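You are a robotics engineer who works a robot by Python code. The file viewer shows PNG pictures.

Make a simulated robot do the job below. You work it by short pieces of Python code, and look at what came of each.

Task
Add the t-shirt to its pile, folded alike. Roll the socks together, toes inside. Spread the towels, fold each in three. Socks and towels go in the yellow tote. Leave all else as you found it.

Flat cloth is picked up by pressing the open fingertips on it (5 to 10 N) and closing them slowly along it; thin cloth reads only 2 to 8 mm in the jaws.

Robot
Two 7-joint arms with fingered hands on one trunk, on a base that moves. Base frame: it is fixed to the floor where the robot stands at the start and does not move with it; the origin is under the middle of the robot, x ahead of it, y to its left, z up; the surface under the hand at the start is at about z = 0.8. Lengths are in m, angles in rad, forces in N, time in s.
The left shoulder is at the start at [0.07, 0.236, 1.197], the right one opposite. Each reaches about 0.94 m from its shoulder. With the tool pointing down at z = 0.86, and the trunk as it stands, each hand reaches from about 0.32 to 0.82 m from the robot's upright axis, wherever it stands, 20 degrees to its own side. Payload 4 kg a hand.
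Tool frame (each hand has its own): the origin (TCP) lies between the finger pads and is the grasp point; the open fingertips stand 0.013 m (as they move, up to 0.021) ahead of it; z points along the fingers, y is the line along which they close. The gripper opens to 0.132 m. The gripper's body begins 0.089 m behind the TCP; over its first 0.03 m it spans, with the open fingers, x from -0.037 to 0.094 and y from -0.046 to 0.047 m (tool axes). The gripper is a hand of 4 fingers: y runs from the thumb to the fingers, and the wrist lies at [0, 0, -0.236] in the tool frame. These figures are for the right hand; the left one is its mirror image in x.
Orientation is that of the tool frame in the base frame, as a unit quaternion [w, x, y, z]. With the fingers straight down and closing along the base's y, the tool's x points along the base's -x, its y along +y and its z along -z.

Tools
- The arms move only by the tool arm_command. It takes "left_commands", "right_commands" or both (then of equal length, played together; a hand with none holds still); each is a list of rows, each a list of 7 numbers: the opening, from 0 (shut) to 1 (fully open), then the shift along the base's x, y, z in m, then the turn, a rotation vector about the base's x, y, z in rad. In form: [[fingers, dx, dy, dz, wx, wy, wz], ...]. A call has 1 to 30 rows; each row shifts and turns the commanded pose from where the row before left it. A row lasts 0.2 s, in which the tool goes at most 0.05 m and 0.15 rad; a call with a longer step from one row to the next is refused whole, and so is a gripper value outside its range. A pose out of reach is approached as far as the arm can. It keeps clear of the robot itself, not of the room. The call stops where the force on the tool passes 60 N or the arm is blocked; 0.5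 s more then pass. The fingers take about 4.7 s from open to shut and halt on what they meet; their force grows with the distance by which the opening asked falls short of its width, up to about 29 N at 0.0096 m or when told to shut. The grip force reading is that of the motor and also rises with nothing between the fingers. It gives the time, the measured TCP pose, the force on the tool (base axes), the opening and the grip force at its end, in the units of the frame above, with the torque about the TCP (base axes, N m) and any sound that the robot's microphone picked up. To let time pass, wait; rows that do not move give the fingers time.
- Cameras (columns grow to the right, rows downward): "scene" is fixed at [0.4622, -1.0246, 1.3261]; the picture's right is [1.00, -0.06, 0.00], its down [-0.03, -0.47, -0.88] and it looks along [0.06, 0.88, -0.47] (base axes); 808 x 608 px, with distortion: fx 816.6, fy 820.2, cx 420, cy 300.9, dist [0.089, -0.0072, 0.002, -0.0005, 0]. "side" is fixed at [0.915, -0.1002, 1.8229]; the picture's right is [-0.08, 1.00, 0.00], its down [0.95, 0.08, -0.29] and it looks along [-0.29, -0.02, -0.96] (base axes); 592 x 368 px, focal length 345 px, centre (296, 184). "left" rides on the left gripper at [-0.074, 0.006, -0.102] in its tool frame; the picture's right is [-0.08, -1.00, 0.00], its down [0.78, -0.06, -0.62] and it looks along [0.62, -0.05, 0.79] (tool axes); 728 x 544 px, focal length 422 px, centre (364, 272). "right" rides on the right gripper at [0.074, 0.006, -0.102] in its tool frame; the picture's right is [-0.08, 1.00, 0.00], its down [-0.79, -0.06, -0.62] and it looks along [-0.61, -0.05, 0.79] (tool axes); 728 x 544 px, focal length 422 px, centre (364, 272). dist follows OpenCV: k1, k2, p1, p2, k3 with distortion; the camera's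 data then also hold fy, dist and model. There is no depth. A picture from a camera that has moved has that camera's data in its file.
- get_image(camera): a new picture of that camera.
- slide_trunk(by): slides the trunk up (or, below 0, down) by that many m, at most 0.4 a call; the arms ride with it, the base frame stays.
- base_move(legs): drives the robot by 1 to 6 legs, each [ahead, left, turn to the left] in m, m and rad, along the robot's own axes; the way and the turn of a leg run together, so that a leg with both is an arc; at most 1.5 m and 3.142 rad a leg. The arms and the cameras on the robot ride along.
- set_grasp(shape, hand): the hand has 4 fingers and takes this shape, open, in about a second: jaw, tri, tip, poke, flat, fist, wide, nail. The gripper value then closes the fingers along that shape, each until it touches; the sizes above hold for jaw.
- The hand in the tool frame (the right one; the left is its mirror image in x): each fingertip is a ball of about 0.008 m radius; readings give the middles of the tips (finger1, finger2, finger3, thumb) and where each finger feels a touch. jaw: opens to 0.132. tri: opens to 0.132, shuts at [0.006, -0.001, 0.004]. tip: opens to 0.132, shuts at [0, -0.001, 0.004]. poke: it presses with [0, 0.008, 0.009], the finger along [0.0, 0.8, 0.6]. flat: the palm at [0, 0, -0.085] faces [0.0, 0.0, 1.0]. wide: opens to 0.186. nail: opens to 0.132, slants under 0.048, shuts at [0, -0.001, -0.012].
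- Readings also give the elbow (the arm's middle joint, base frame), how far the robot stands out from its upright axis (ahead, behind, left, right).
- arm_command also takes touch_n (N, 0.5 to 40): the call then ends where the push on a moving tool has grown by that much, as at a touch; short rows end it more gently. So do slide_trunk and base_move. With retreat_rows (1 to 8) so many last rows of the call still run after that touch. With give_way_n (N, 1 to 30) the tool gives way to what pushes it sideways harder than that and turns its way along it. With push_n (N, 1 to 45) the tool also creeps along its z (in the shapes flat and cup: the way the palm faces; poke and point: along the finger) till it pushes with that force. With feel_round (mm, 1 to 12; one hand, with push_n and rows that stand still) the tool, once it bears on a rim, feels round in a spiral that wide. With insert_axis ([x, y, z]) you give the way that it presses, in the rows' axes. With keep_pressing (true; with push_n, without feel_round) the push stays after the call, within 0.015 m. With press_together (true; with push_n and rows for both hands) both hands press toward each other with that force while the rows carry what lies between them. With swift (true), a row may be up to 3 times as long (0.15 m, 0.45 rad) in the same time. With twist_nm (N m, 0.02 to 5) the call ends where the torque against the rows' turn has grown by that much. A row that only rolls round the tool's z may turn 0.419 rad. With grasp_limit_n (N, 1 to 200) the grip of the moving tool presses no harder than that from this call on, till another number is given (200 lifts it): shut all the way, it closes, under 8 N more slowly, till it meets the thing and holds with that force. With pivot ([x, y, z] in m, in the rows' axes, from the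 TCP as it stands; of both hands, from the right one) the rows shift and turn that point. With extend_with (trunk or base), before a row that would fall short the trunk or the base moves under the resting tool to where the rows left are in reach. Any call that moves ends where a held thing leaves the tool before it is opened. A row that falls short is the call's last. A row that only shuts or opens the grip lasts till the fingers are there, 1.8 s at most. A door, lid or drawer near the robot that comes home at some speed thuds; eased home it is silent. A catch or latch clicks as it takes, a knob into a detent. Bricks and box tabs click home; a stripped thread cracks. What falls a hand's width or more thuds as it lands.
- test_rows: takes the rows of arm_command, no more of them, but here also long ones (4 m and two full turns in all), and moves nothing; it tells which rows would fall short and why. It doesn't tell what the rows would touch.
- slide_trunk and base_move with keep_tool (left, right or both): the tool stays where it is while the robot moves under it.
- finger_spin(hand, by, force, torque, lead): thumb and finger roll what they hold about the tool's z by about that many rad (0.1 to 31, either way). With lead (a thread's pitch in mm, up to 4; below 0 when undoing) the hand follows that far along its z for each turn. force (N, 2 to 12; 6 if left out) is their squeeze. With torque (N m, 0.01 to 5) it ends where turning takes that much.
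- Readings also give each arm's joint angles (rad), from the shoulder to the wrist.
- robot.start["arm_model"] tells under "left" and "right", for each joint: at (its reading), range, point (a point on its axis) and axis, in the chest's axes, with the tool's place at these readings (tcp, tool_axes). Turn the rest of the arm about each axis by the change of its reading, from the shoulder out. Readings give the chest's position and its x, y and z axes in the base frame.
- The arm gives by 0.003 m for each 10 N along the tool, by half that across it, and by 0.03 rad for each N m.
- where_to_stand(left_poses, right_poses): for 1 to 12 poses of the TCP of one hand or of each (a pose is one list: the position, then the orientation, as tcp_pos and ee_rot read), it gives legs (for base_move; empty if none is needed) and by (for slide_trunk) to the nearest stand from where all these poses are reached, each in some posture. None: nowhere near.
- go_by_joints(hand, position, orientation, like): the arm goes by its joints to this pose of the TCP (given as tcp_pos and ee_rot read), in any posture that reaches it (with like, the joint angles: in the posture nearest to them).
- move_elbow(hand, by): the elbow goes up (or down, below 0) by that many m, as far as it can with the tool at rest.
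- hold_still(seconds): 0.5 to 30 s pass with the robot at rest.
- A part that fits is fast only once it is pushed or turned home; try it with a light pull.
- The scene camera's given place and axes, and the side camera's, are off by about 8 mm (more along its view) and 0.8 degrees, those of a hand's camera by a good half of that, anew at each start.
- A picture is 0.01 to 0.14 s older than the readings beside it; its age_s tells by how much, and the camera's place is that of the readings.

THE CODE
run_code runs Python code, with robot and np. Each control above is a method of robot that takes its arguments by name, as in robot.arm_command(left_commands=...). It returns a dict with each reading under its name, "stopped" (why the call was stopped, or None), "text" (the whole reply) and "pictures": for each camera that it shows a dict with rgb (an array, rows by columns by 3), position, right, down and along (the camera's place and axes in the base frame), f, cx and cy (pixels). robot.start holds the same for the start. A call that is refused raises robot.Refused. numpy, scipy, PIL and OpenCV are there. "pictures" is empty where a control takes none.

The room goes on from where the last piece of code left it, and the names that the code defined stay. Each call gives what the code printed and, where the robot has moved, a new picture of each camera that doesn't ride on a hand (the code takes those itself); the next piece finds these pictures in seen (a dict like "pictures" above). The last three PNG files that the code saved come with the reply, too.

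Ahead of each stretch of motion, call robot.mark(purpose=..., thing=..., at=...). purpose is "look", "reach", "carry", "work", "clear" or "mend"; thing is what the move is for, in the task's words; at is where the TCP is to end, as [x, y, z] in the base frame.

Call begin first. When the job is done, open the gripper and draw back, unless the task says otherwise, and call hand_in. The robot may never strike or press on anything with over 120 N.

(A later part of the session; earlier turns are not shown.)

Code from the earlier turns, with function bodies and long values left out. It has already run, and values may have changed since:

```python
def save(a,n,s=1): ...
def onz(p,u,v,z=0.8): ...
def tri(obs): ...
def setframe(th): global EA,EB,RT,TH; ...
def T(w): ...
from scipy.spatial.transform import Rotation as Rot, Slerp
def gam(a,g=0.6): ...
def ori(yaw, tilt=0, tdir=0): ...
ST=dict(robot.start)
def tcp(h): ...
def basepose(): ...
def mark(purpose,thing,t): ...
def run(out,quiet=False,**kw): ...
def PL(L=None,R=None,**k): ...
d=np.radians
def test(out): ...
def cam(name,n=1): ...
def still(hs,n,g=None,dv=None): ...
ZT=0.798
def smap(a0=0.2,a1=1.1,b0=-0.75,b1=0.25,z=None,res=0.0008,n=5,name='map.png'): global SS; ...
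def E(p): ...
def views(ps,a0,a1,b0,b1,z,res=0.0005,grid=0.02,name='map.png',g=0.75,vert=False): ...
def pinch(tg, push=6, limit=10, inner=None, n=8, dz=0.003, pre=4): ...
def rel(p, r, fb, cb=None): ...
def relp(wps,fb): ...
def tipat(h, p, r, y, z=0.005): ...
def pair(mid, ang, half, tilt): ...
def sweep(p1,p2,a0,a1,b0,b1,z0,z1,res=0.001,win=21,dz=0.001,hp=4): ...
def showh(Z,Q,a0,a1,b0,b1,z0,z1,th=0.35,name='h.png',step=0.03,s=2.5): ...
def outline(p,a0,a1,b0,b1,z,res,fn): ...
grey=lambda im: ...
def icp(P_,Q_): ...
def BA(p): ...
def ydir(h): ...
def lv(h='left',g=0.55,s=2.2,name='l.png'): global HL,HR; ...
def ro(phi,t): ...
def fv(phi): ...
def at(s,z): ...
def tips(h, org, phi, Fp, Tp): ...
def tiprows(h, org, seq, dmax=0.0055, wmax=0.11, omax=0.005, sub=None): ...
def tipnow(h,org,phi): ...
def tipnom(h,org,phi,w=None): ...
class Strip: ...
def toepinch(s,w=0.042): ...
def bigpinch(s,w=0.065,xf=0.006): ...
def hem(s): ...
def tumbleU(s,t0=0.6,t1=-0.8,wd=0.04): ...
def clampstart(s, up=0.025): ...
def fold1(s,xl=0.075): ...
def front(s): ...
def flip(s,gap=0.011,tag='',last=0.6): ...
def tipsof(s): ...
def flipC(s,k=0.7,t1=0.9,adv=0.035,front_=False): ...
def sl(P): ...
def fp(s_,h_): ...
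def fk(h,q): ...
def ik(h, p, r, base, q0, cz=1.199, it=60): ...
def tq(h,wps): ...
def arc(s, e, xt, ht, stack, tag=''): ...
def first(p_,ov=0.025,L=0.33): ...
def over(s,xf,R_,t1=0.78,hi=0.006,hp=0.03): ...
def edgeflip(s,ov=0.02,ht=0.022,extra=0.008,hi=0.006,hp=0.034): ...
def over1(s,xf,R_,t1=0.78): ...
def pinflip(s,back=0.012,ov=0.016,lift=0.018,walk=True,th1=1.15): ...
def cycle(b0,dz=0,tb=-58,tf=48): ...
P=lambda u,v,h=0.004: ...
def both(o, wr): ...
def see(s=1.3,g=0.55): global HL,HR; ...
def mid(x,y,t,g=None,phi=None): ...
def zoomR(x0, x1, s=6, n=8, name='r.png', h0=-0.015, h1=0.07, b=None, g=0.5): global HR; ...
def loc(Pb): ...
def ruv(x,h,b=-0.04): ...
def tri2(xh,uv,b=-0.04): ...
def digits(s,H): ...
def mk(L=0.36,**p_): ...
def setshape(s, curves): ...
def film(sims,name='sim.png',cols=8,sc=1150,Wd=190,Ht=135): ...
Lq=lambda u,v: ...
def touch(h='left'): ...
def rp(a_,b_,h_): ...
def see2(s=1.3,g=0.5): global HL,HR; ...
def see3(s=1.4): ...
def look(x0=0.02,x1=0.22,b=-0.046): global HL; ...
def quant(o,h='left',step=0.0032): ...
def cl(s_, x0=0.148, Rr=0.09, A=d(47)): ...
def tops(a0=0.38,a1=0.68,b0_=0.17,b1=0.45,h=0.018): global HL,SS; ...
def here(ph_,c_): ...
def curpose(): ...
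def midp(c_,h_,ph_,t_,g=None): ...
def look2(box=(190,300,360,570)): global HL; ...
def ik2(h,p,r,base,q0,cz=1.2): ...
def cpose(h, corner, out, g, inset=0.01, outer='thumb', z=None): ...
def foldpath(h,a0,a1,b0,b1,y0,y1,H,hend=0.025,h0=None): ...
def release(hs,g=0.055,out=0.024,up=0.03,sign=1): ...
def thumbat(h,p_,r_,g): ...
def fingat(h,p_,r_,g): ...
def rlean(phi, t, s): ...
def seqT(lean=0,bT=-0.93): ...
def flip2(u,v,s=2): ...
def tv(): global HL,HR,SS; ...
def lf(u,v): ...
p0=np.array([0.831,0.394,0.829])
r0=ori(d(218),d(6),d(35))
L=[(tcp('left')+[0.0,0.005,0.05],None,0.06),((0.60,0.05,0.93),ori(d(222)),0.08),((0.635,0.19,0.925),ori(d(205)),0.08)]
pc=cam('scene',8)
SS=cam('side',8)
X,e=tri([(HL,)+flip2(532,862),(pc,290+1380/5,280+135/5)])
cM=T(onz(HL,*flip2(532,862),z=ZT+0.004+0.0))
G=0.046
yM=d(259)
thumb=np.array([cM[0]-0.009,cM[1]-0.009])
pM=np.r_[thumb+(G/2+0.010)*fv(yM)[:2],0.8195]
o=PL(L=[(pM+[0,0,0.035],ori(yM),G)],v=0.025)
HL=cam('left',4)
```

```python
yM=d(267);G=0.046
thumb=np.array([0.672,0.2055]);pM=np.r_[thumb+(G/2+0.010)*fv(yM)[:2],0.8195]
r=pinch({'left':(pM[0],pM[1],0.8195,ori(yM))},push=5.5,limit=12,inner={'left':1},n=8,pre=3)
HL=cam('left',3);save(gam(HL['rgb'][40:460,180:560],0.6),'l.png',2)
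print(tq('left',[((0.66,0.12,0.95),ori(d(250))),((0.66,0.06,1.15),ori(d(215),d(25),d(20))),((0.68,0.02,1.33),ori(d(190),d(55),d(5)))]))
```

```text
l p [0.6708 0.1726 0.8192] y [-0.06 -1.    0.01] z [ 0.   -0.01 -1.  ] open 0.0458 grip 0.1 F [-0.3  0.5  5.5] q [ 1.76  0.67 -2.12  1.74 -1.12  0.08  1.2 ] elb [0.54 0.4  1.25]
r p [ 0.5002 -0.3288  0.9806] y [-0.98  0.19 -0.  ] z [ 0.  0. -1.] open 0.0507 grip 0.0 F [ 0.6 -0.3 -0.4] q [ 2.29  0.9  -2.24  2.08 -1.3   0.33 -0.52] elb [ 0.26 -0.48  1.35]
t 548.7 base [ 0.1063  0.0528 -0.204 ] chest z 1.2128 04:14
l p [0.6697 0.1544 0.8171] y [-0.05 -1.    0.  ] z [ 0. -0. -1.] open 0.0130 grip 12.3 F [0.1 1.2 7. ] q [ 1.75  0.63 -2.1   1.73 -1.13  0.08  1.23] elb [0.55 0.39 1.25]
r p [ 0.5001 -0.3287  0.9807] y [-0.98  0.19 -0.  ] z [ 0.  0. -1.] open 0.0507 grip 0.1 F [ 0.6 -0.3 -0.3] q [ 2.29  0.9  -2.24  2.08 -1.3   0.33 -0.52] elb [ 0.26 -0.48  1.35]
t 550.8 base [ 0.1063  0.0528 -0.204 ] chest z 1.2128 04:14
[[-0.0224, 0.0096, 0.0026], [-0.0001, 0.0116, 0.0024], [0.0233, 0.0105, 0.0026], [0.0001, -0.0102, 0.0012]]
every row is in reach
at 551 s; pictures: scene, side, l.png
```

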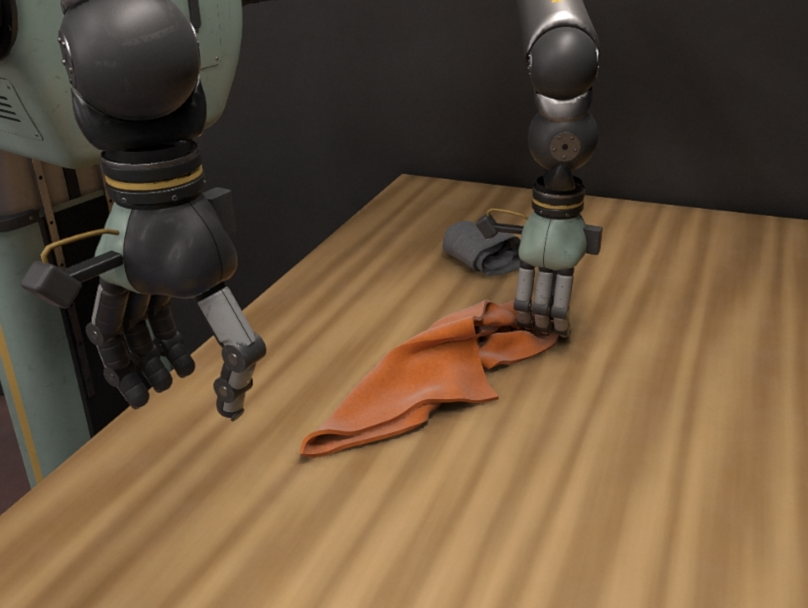

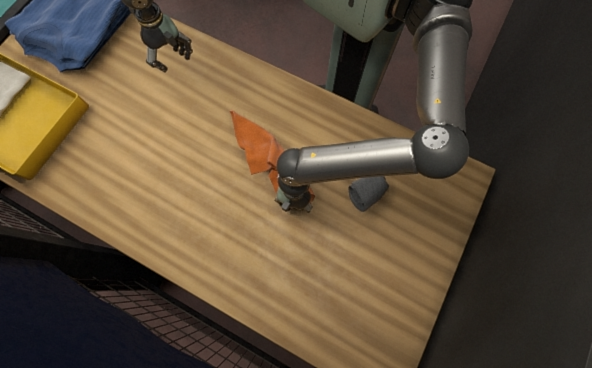

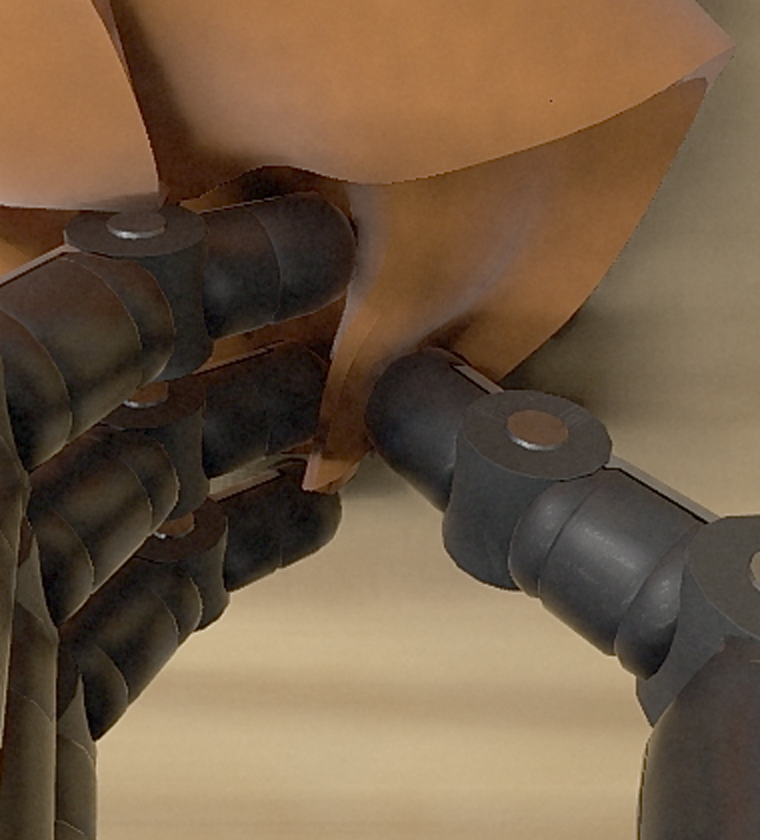

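```python
wp=[((0.668,0.135,0.90),ori(d(262))),((0.66,0.08,1.03),ori(d(240),d(10),d(0))),((0.67,0.02,1.16),ori(d(212),d(28),d(0))),((0.70,-0.02,1.30),ori(d(190),d(52),d(-5)))]
q=ST['left_joint angles']
for p_,r_ in wp:
    q,e,el,m=ik2('left',p_,r_,basepose(),q,1.212);print(np.round(q,2),round(e,4),np.round(el,2))
o=PL(L=wp,v=0.02,w=0.09)
mark('work','orange towel',wp[-1][0])
if test(o):
    N=len(o['left']);r=run({'left':o['left'][:N*2//3]})
pc=cam('scene',3);save(gam(pc['rgb'][0:500,250:700],0.7),'sc.png',2)
```

```text
[ 1.93  0.57 -2.11  1.75 -1.18  0.24  1.21] 0.0 [0.54 0.37 1.31]
[ 2.26  0.44 -2.11  1.88 -1.18  0.35  1.05] 0.0 [0.5  0.34 1.41]
[ 2.54  0.26 -2.08  1.86 -1.18  0.35  0.7 ] 0.0 [0.43 0.29 1.49]
[ 2.7   0.19 -2.02  1.79 -1.22  0.13  0.33] 0.0 [0.38 0.28 1.52]
27 rows: every row is in reach
l p [0.6677 0.0273 1.1386] y [-0.73 -0.58 -0.35] z [ 0.43  0.01 -0.9 ] open 0.0010 grip 11.8 F [ 0.1 -0.8  0.2] q [ 2.48  0.3  -2.04  1.9  -1.23  0.33  0.77] elb [0.45 0.3  1.47]
r p [ 0.5003 -0.3293  0.9807] y [-0.98  0.19 -0.  ] z [ 0.  0. -1.] open 0.0507 grip 0.1 F [ 0.6 -0.3 -0.5] q [ 2.29  0.9  -2.24  2.08 -1.3   0.33 -0.52] elb [ 0.26 -0.48  1.35]
t 555.6 base [ 0.1064  0.0527 -0.204 ] chest z 1.213 04:14
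at 557 s; pictures: scene, side, sc.png
```

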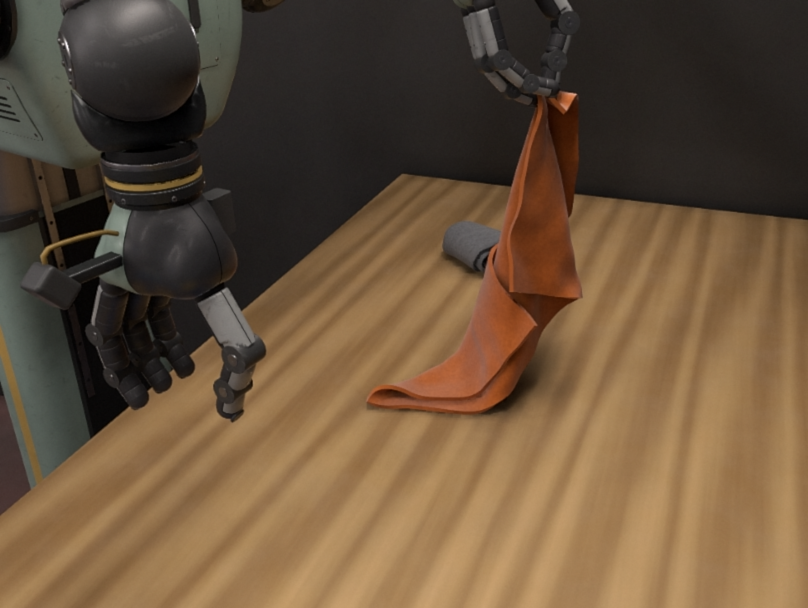

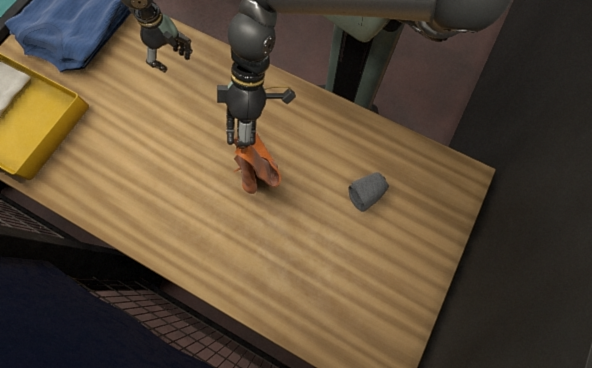

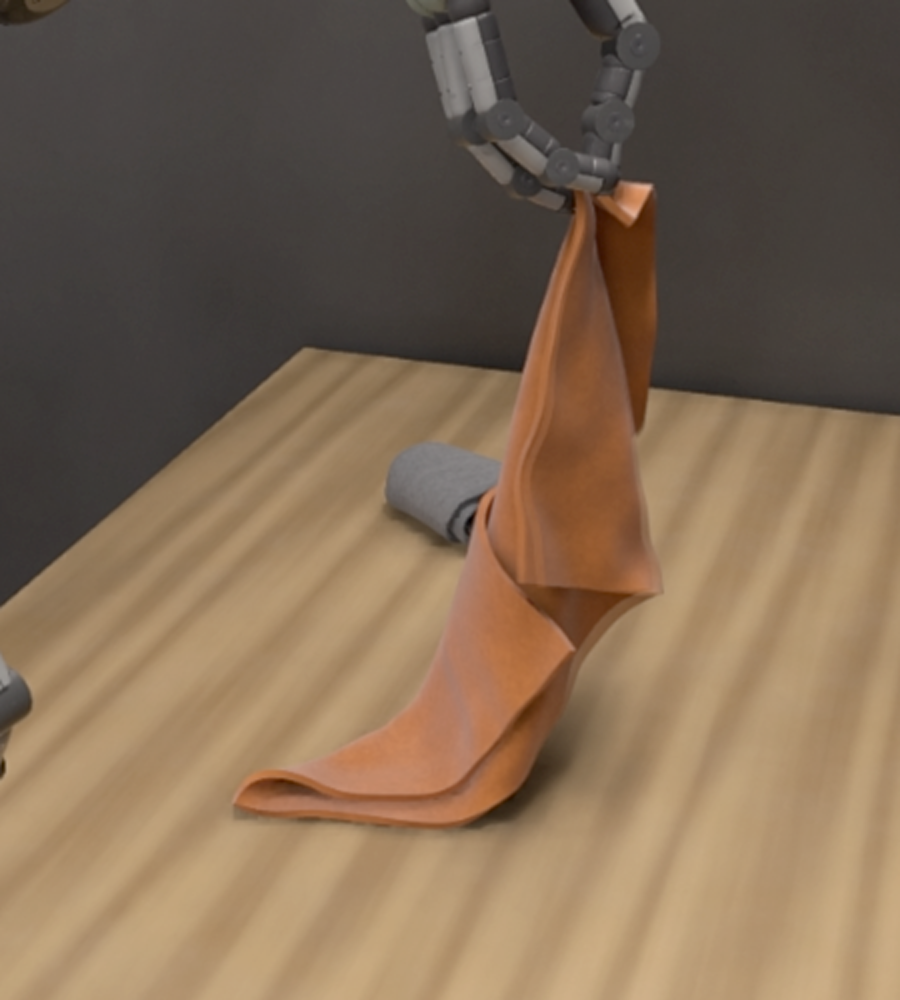

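```python
print(ST['left_fingertips'])
wp=[((0.68,0.0,1.22),ori(d(205),d(34),d(0))),((0.69,-0.01,1.32),ori(d(198),d(45),d(0)))]
o=PL(L=wp,v=0.02,w=0.09)
mark('work','orange towel',wp[-1][0])
if test(o): r=run(o)
print(ST['left_fingertips'])
pc=cam('scene',3);save(gam(pc['rgb'][0:500,400:750],0.7),'sc.png',2.2)
HL=cam('left',3);HR=cam('right',3);save(gam(np.hstack([HL['rgb'],HR['rgb']]),0.7),'hands.png',1.1)
SS=cam('side',3);save(gam(SS['rgb'][60:260,150:350],0.7),'m2.png',5)
```

```text
[[-0.0229, 0.0044, 0.0024], [0.0001, 0.0134, 0.006], [0.023, 0.0021, 0.0034], [0.0002, -0.0078, 0.0009]]
11 rows: every row is in reach
l p [ 0.6898 -0.0103  1.3203] y [-0.67 -0.31 -0.67] z [ 0.71  0.   -0.71] open 0.0005 grip 11.8 F [-0.1 -1.5  0.5] q [ 2.76  0.15 -2.03  1.67 -1.3   0.35  0.34] elb [0.37 0.26 1.53]
r p [ 0.5002 -0.3298  0.9806] y [-0.98  0.19 -0.  ] z [ 0.  0. -1.] open 0.0507 grip 0.1 F [ 0.4 -0.2 -0.2] q [ 2.29  0.9  -2.24  2.08 -1.3   0.33 -0.52] elb [ 0.26 -0.48  1.35]
t 559.4 base [ 0.1064  0.0527 -0.204 ] chest z 1.2122 04:15
[[-0.0228, 0.0018, 0.0032], [-0.001, 0.0133, 0.0057], [0.023, 0.0021, 0.0034], [0.0002, -0.0078, 0.0009]]
at 564 s; pictures: scene, side, sc.png, hands.png, m2.png
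```

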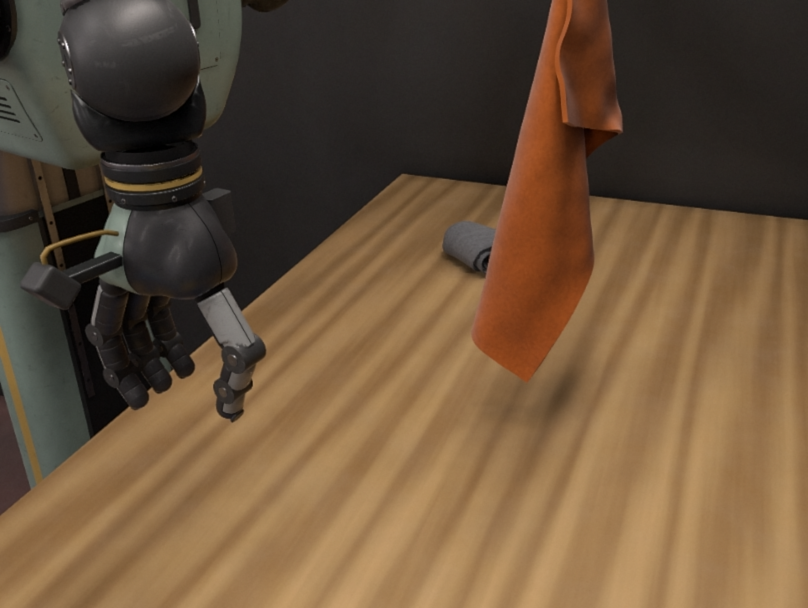

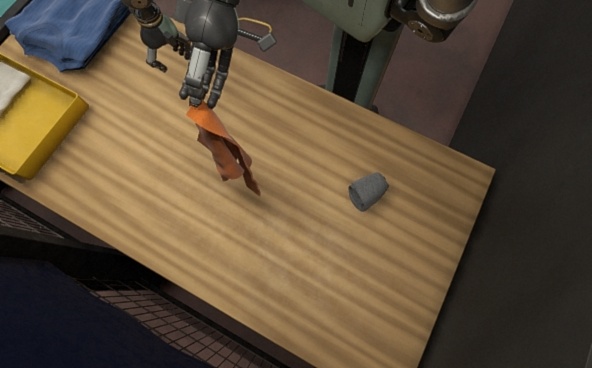

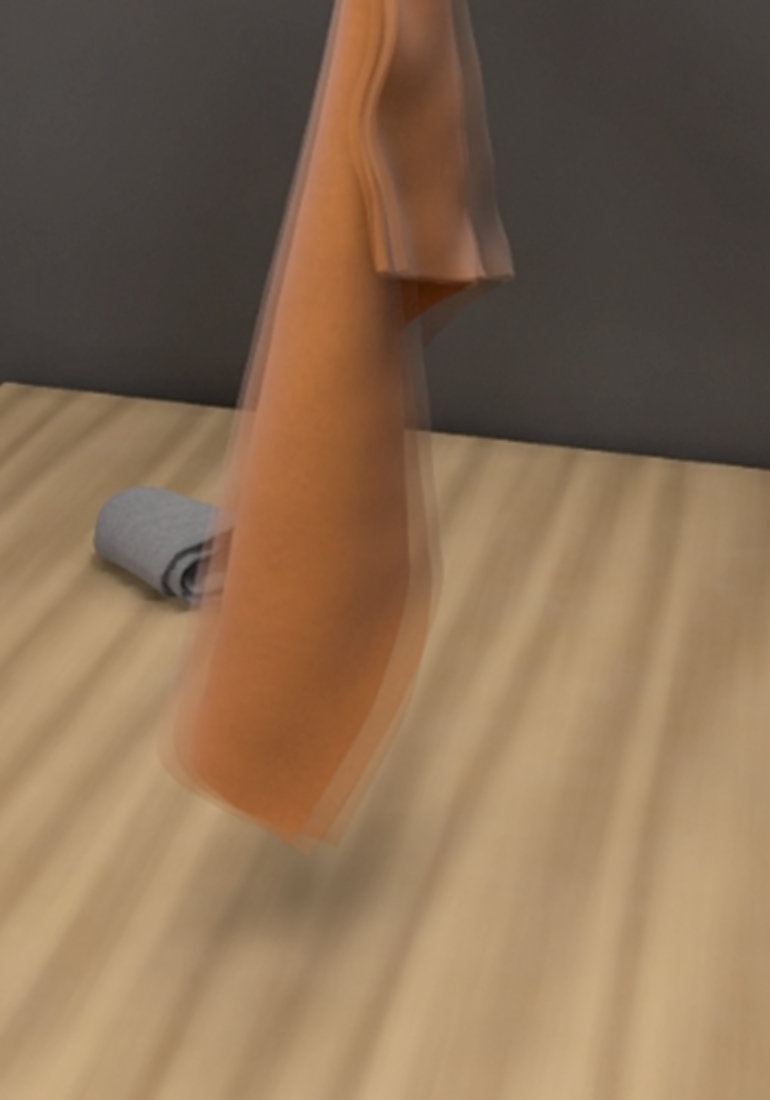

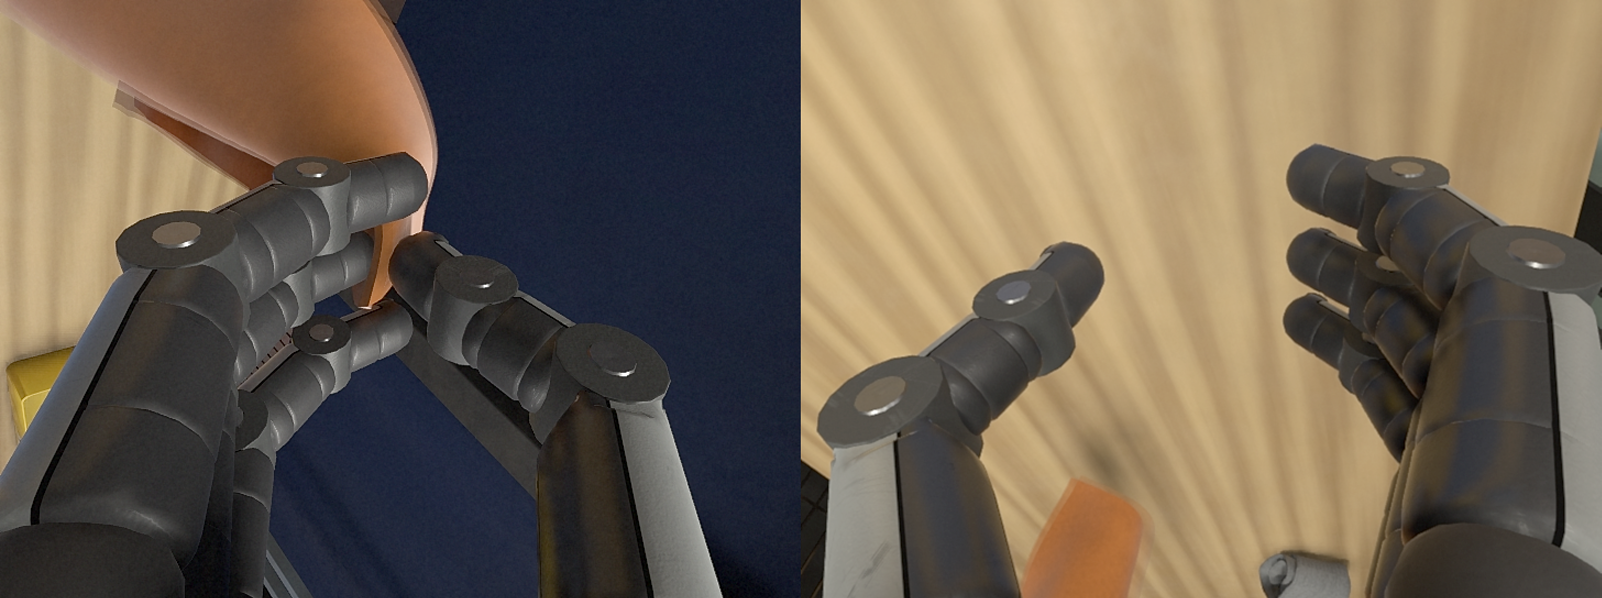

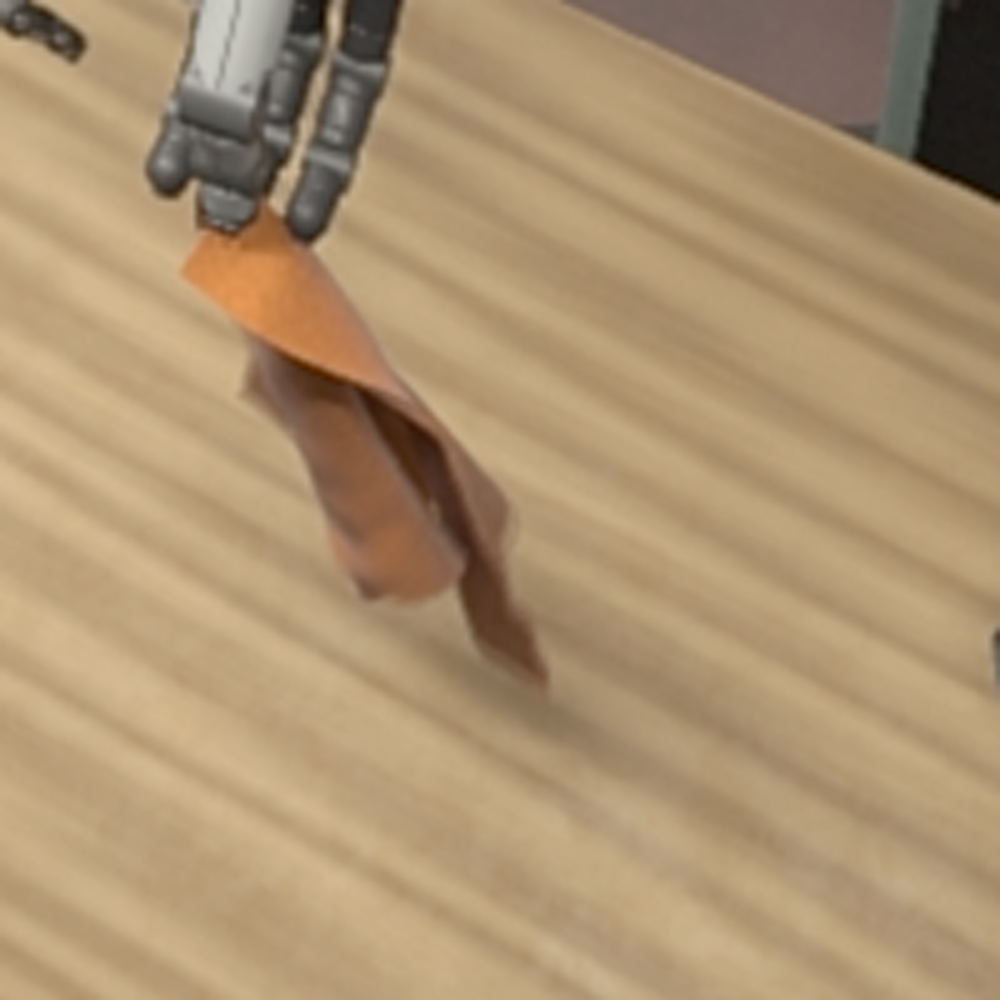

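```python
pc=cam('scene',1);SS=cam('side',1);HL=cam('left',1)
save(gam(pc['rgb'][0:400,440:680],0.7),'sc.png',3)
save(gam(SS['rgb'][80:210,165:295],0.6),'m2.png',8)
for a_,b_ in (((565,122),(198.6,138)),((621,131),(222,179)),((527,379),(259,197))):
    X,e=tri([(pc,)+a_,(SS,)+b_]);print(T(X),e)
```

```text
[ 0.7081 -0.0603  1.1274] [array([-1.6, -0.6]), array([-0.3,  0.6])]
[0.752  0.0231 1.0985] [array([5.7, 1.4]), array([ 1. , -2.2])]
[0.6858 0.0459 0.7913] [array([13.2,  4.1]), array([ 2. , -4.7])]
at 568 s; pictures: sc.png, m2.png
```

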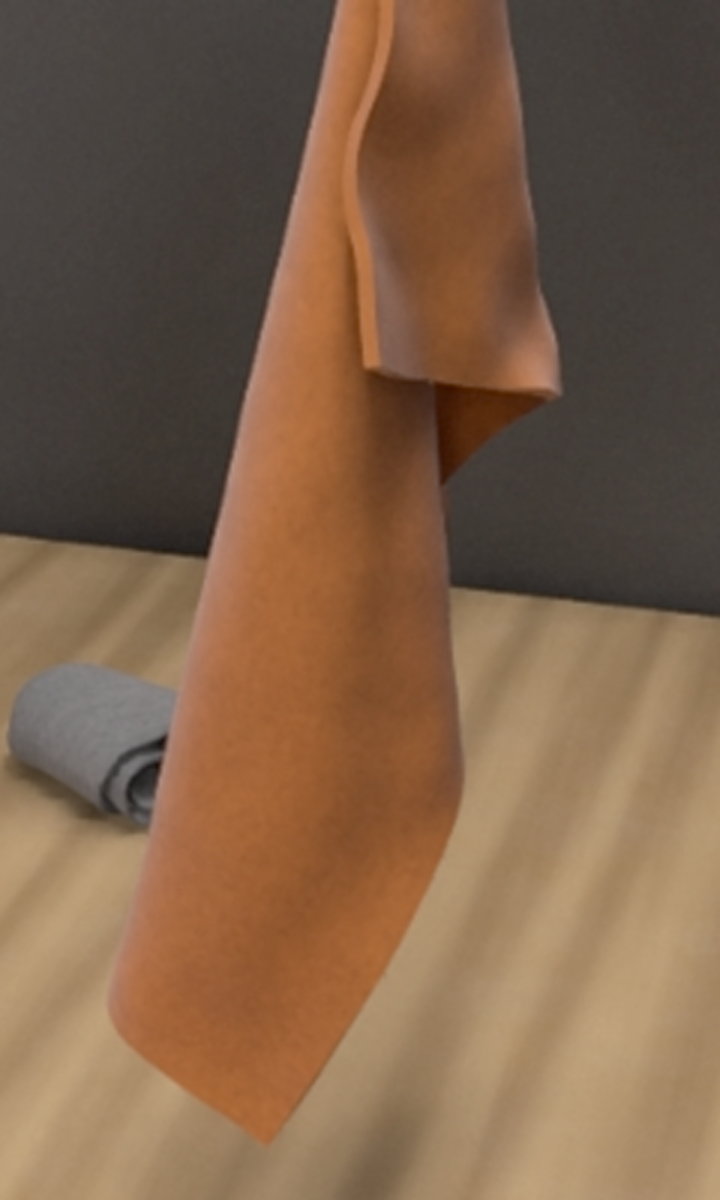

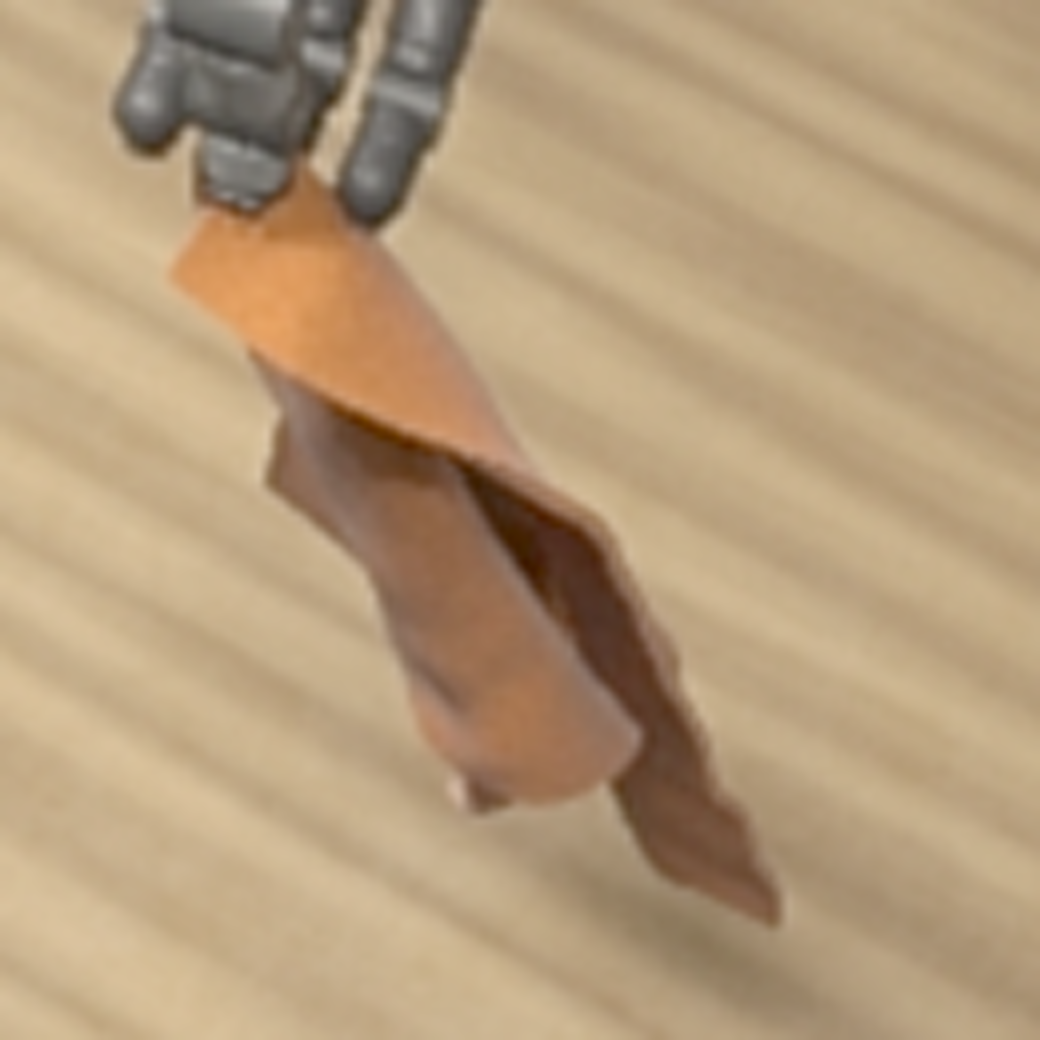

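```python
Pc=np.array([0.708,-0.060,1.127]);rP=ori(d(150),d(68),d(60));zP=RT.T@rP.as_matrix()[:,2]
pg=Pc+0.02*fv(d(60))+[0,0,0.02]
R=[((0.58,-0.27,1.09),ori(d(160),d(35),d(60)),0.06),(pg-0.085*zP,rP,0.06)]
o=PL(R=R,v=0.03)
mark('reach','orange towel',pg)
if test(o): run(o)
pc=cam('scene',1);SS=cam('side',1);HR=cam('right',1)
save(gam(pc['rgb'][0:400,400:700],0.7),'sc.png',3)
save(gam(HR['rgb'][::-1,::-1],0.6),'r.png',2)
save(gam(SS['rgb'][60:210,125:295],0.6),'m2.png',7)
```

```text
13 rows: every row is in reach
l p [ 0.6901 -0.0097  1.32  ] y [-0.67 -0.31 -0.67] z [ 0.71  0.   -0.71] open 0.0005 grip 12.0 F [-0.1 -1.6  1. ] q [ 2.75  0.15 -2.03  1.67 -1.3   0.35  0.35] elb [0.37 0.26 1.53]
r p [ 0.6795 -0.1094  1.1785] y [-0.87  0.5   0.  ] z [ 0.46  0.8  -0.38] open 0.0595 grip 0.0 F [-0.5  0.8  1.1] q [ 1.94  0.98 -1.8   1.92 -0.34  0.4   0.08] elb [ 0.27 -0.5   1.29]
t 571.2 base [ 0.1063  0.0528 -0.204 ] chest z 1.2133 04:17
at 571 s; pictures: scene, side, sc.png, r.png, m2.png
```

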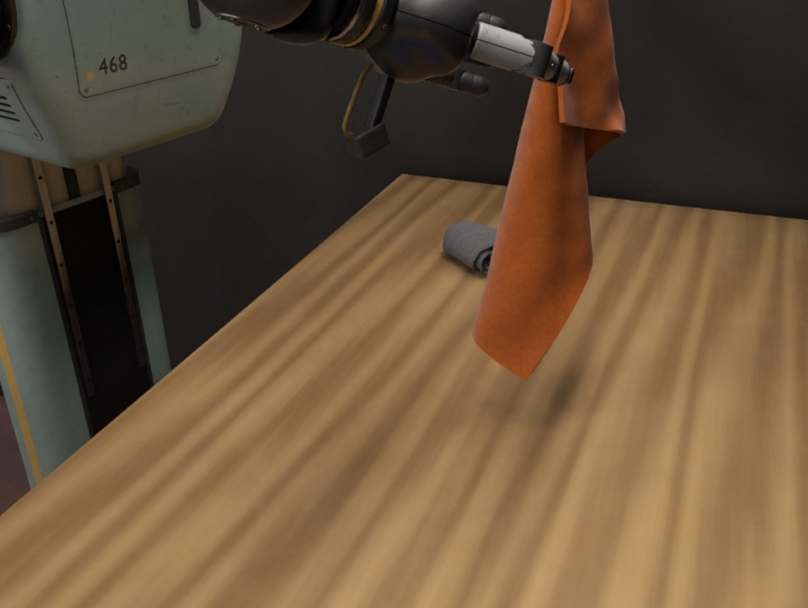

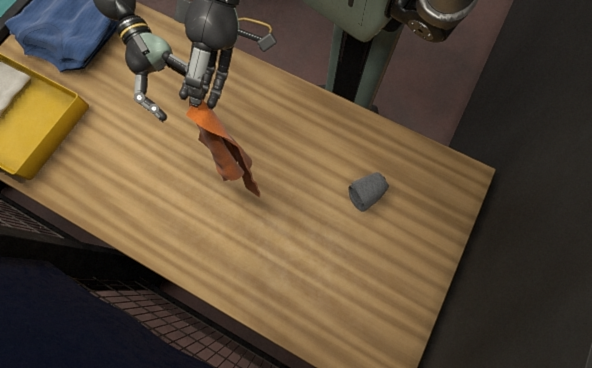

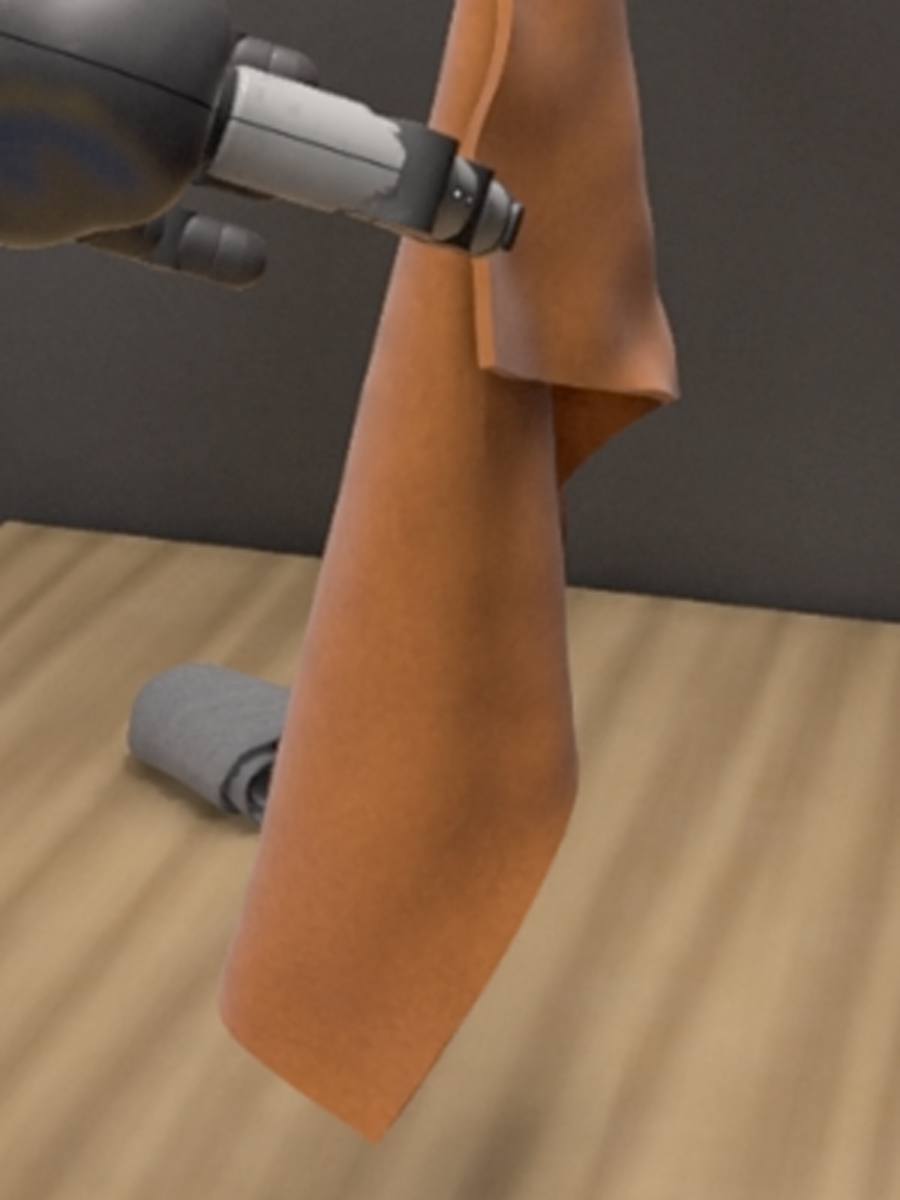

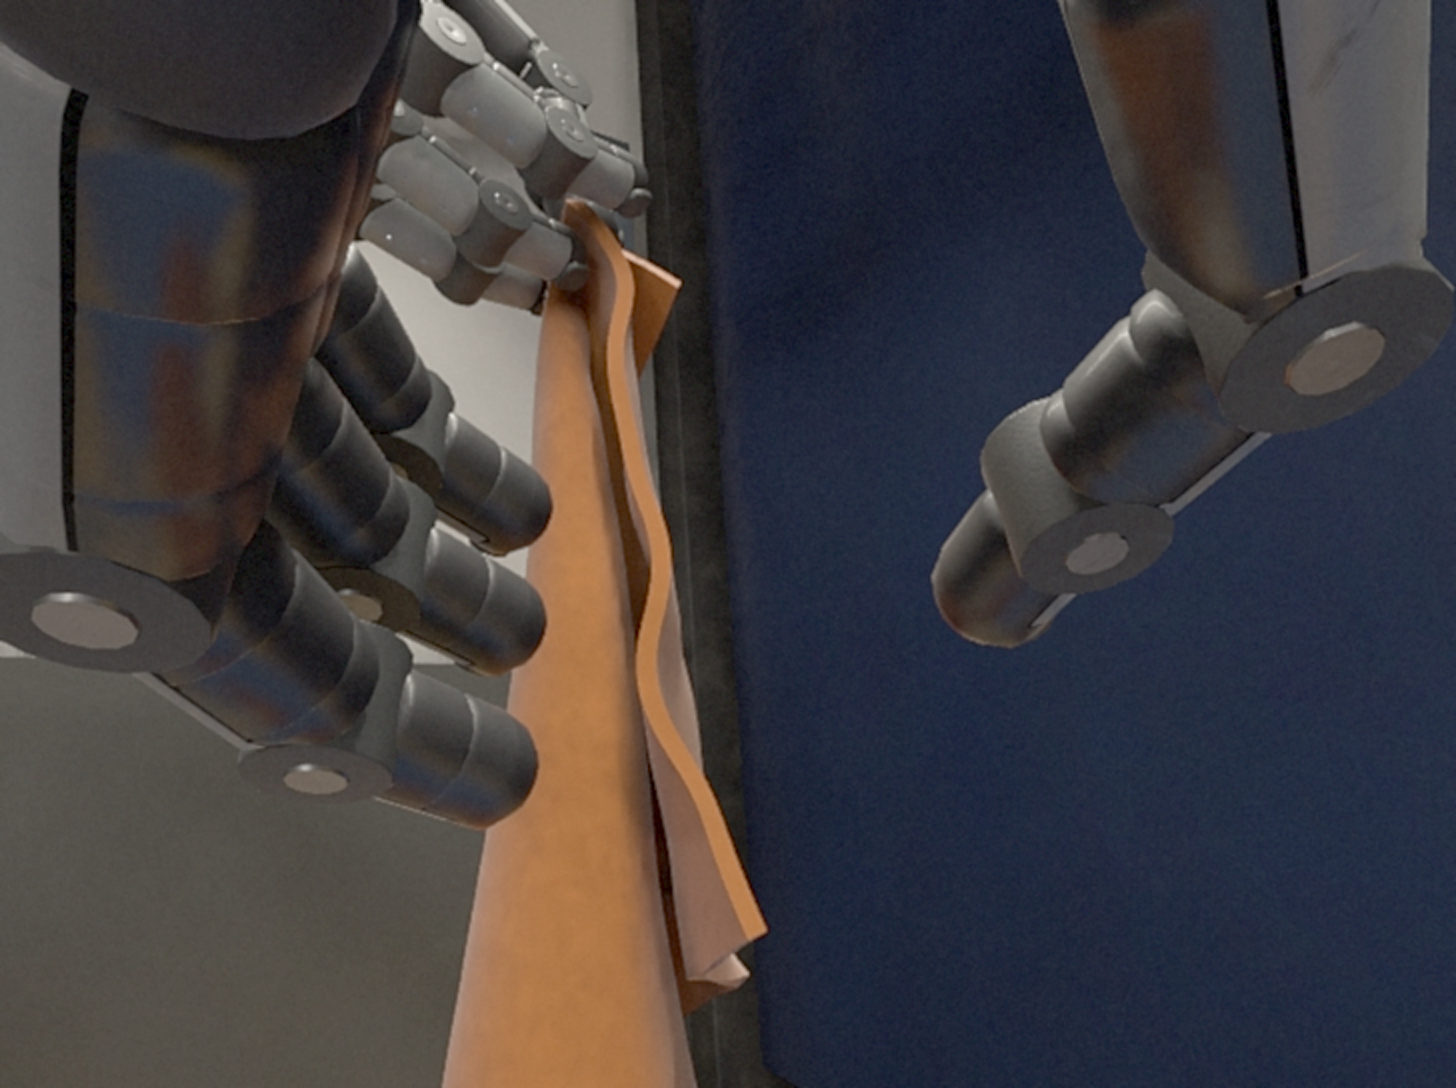

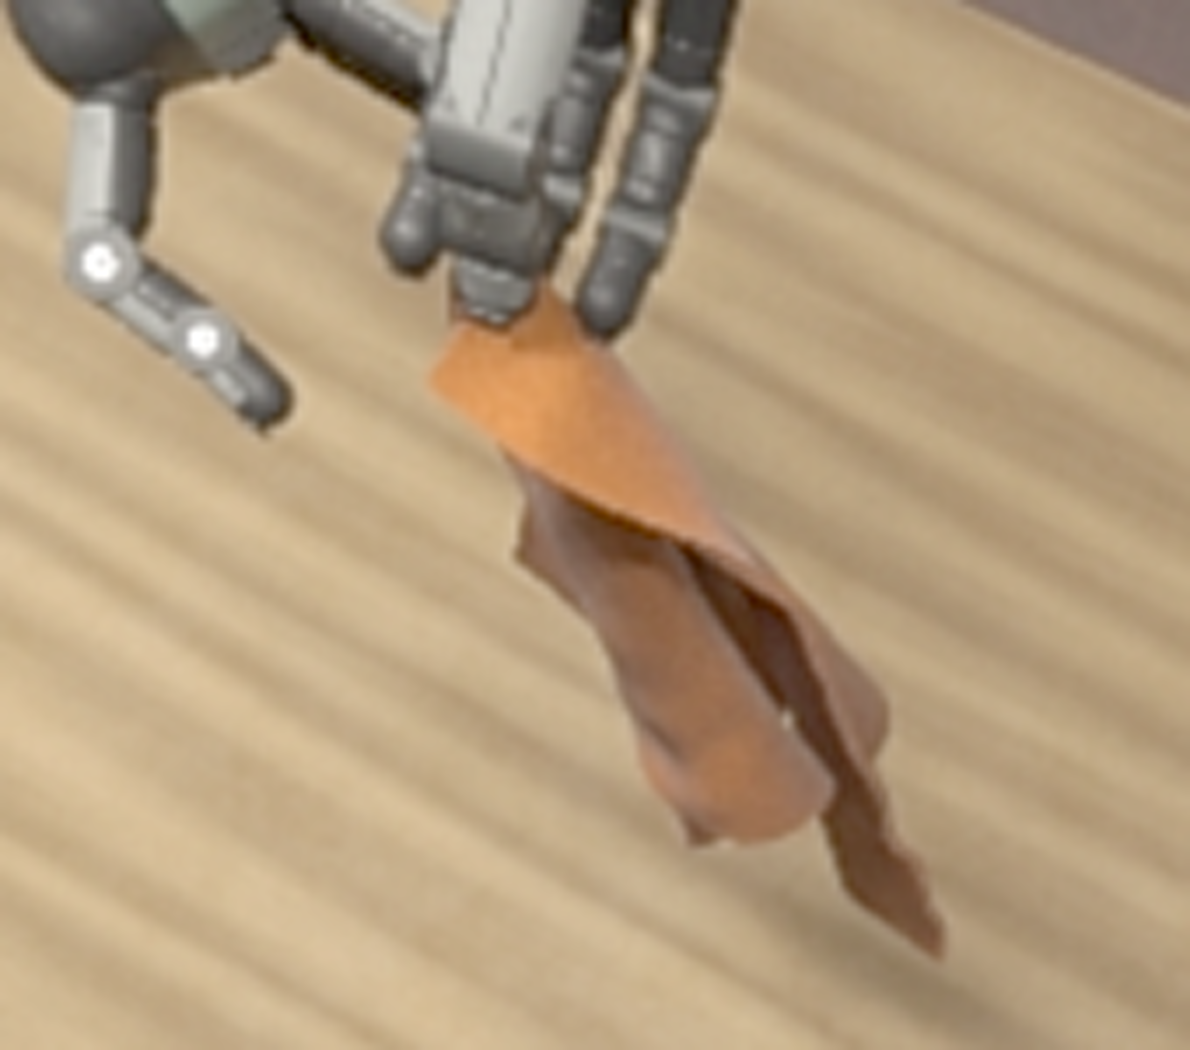

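```python
for nm,a_,b_ in (('P',(757,936),(487,367)),('edge',(647,680),(470,160)),('bend',(745,975),(677,398)),('body',(560,900),(375,367))):
    X,e=tri([(HR,)+flip2(*a_),(pc,400+b_[0]/3,b_[1]/3)]);print(nm,T(X),e)
X,e=tri([(HR,)+flip2(757,936),(SS,125+518/7,60+552/7)]);print(T(X),e)
```

```text
P [ 0.7078 -0.0623  1.1246] [array([2. , 6.5]), array([-0.,  3.])]
edge [ 0.6956 -0.0435  1.1767] [array([2.4, 4.4]), array([0.9, 2.6])]
bend [0.7521 0.0146 1.0995] [array([0.7, 2.3]), array([-0.1,  1.3])]
body [ 0.6729 -0.0555  1.1277] [array([ -5.4, -14.8]), array([-1.1, -6.5])]
[ 0.7076 -0.0618  1.1221] [array([ 2.7, -0.3]), array([-0.5,  0.2])]
at 571 s; pictures: none, as the robot has not moved
```

```python
Pc=np.array([0.708,-0.062,1.124]);eu=np.array([0.6956,-0.0435,1.1767])-Pc;eu/=np.linalg.norm(eu)
ei=np.array([0.7521,0.0146,1.0995])-Pc;ei-=eu*(ei@eu);ei/=np.linalg.norm(ei)
Mx=np.stack([-eu,np.cross(ei,-eu),ei],1);print(np.round(Mx.T,2))
rP=Rot.from_matrix(RT@Mx);pg=Pc+0.021*eu+0.018*ei
R=[(pg-0.045*ei,rP,0.03),(pg-0.02*ei,rP,0.03),(pg,rP,0.03)]
o=PL(R=R,v=0.011,w=0.1)
mark('reach','orange towel',pg)
if test(o):
    run(o,quiet=True)
    HR0=cam('right',1)
    run(still(['right'],5,g=0),grasp_limit_n=12)
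print(ST['right_fingertips'])
pc=cam('scene',1);HR=cam('right',1)
save(gam(pc['rgb'][0:400,400:700],0.7),'sc.png',3)
save(gam(np.hstack([HR0['rgb'][::-1,::-1][:,130:600],HR['rgb'][::-1,::-1][:,130:600]]),0.6),'r.png',1.7)
```

```text
[[ 0.22 -0.32 -0.92]
 [-0.86  0.39 -0.34]
 [ 0.46  0.86 -0.19]]
10 rows: every row is in reach
l p [ 0.6896 -0.0099  1.3199] y [-0.67 -0.31 -0.67] z [ 0.71  0.   -0.71] open 0.0005 grip 12.0 F [-0.1 -1.6  0.7] q [ 2.76  0.15 -2.03  1.67 -1.3   0.35  0.34] elb [0.37 0.26 1.53]
r p [ 0.7119 -0.0395  1.1402] y [-0.86  0.39 -0.34] z [ 0.47  0.86 -0.19] open 0.0060 grip 12.1 F [-0.7  0.8  1. ] q [ 1.74  0.83 -1.84  1.86 -0.01  0.26 -0.34] elb [ 0.33 -0.47  1.25]
t 577.4 base [ 0.1064  0.0527 -0.204 ] chest z 1.212 04:18
[[0.0228, 0.0067, 0.0031], [0.0002, 0.0104, 0.0045], [-0.0231, 0.0059, 0.0021], [-0.0005, -0.0083, 0.0022]]
at 578 s; pictures: scene, side, sc.png, r.png
```

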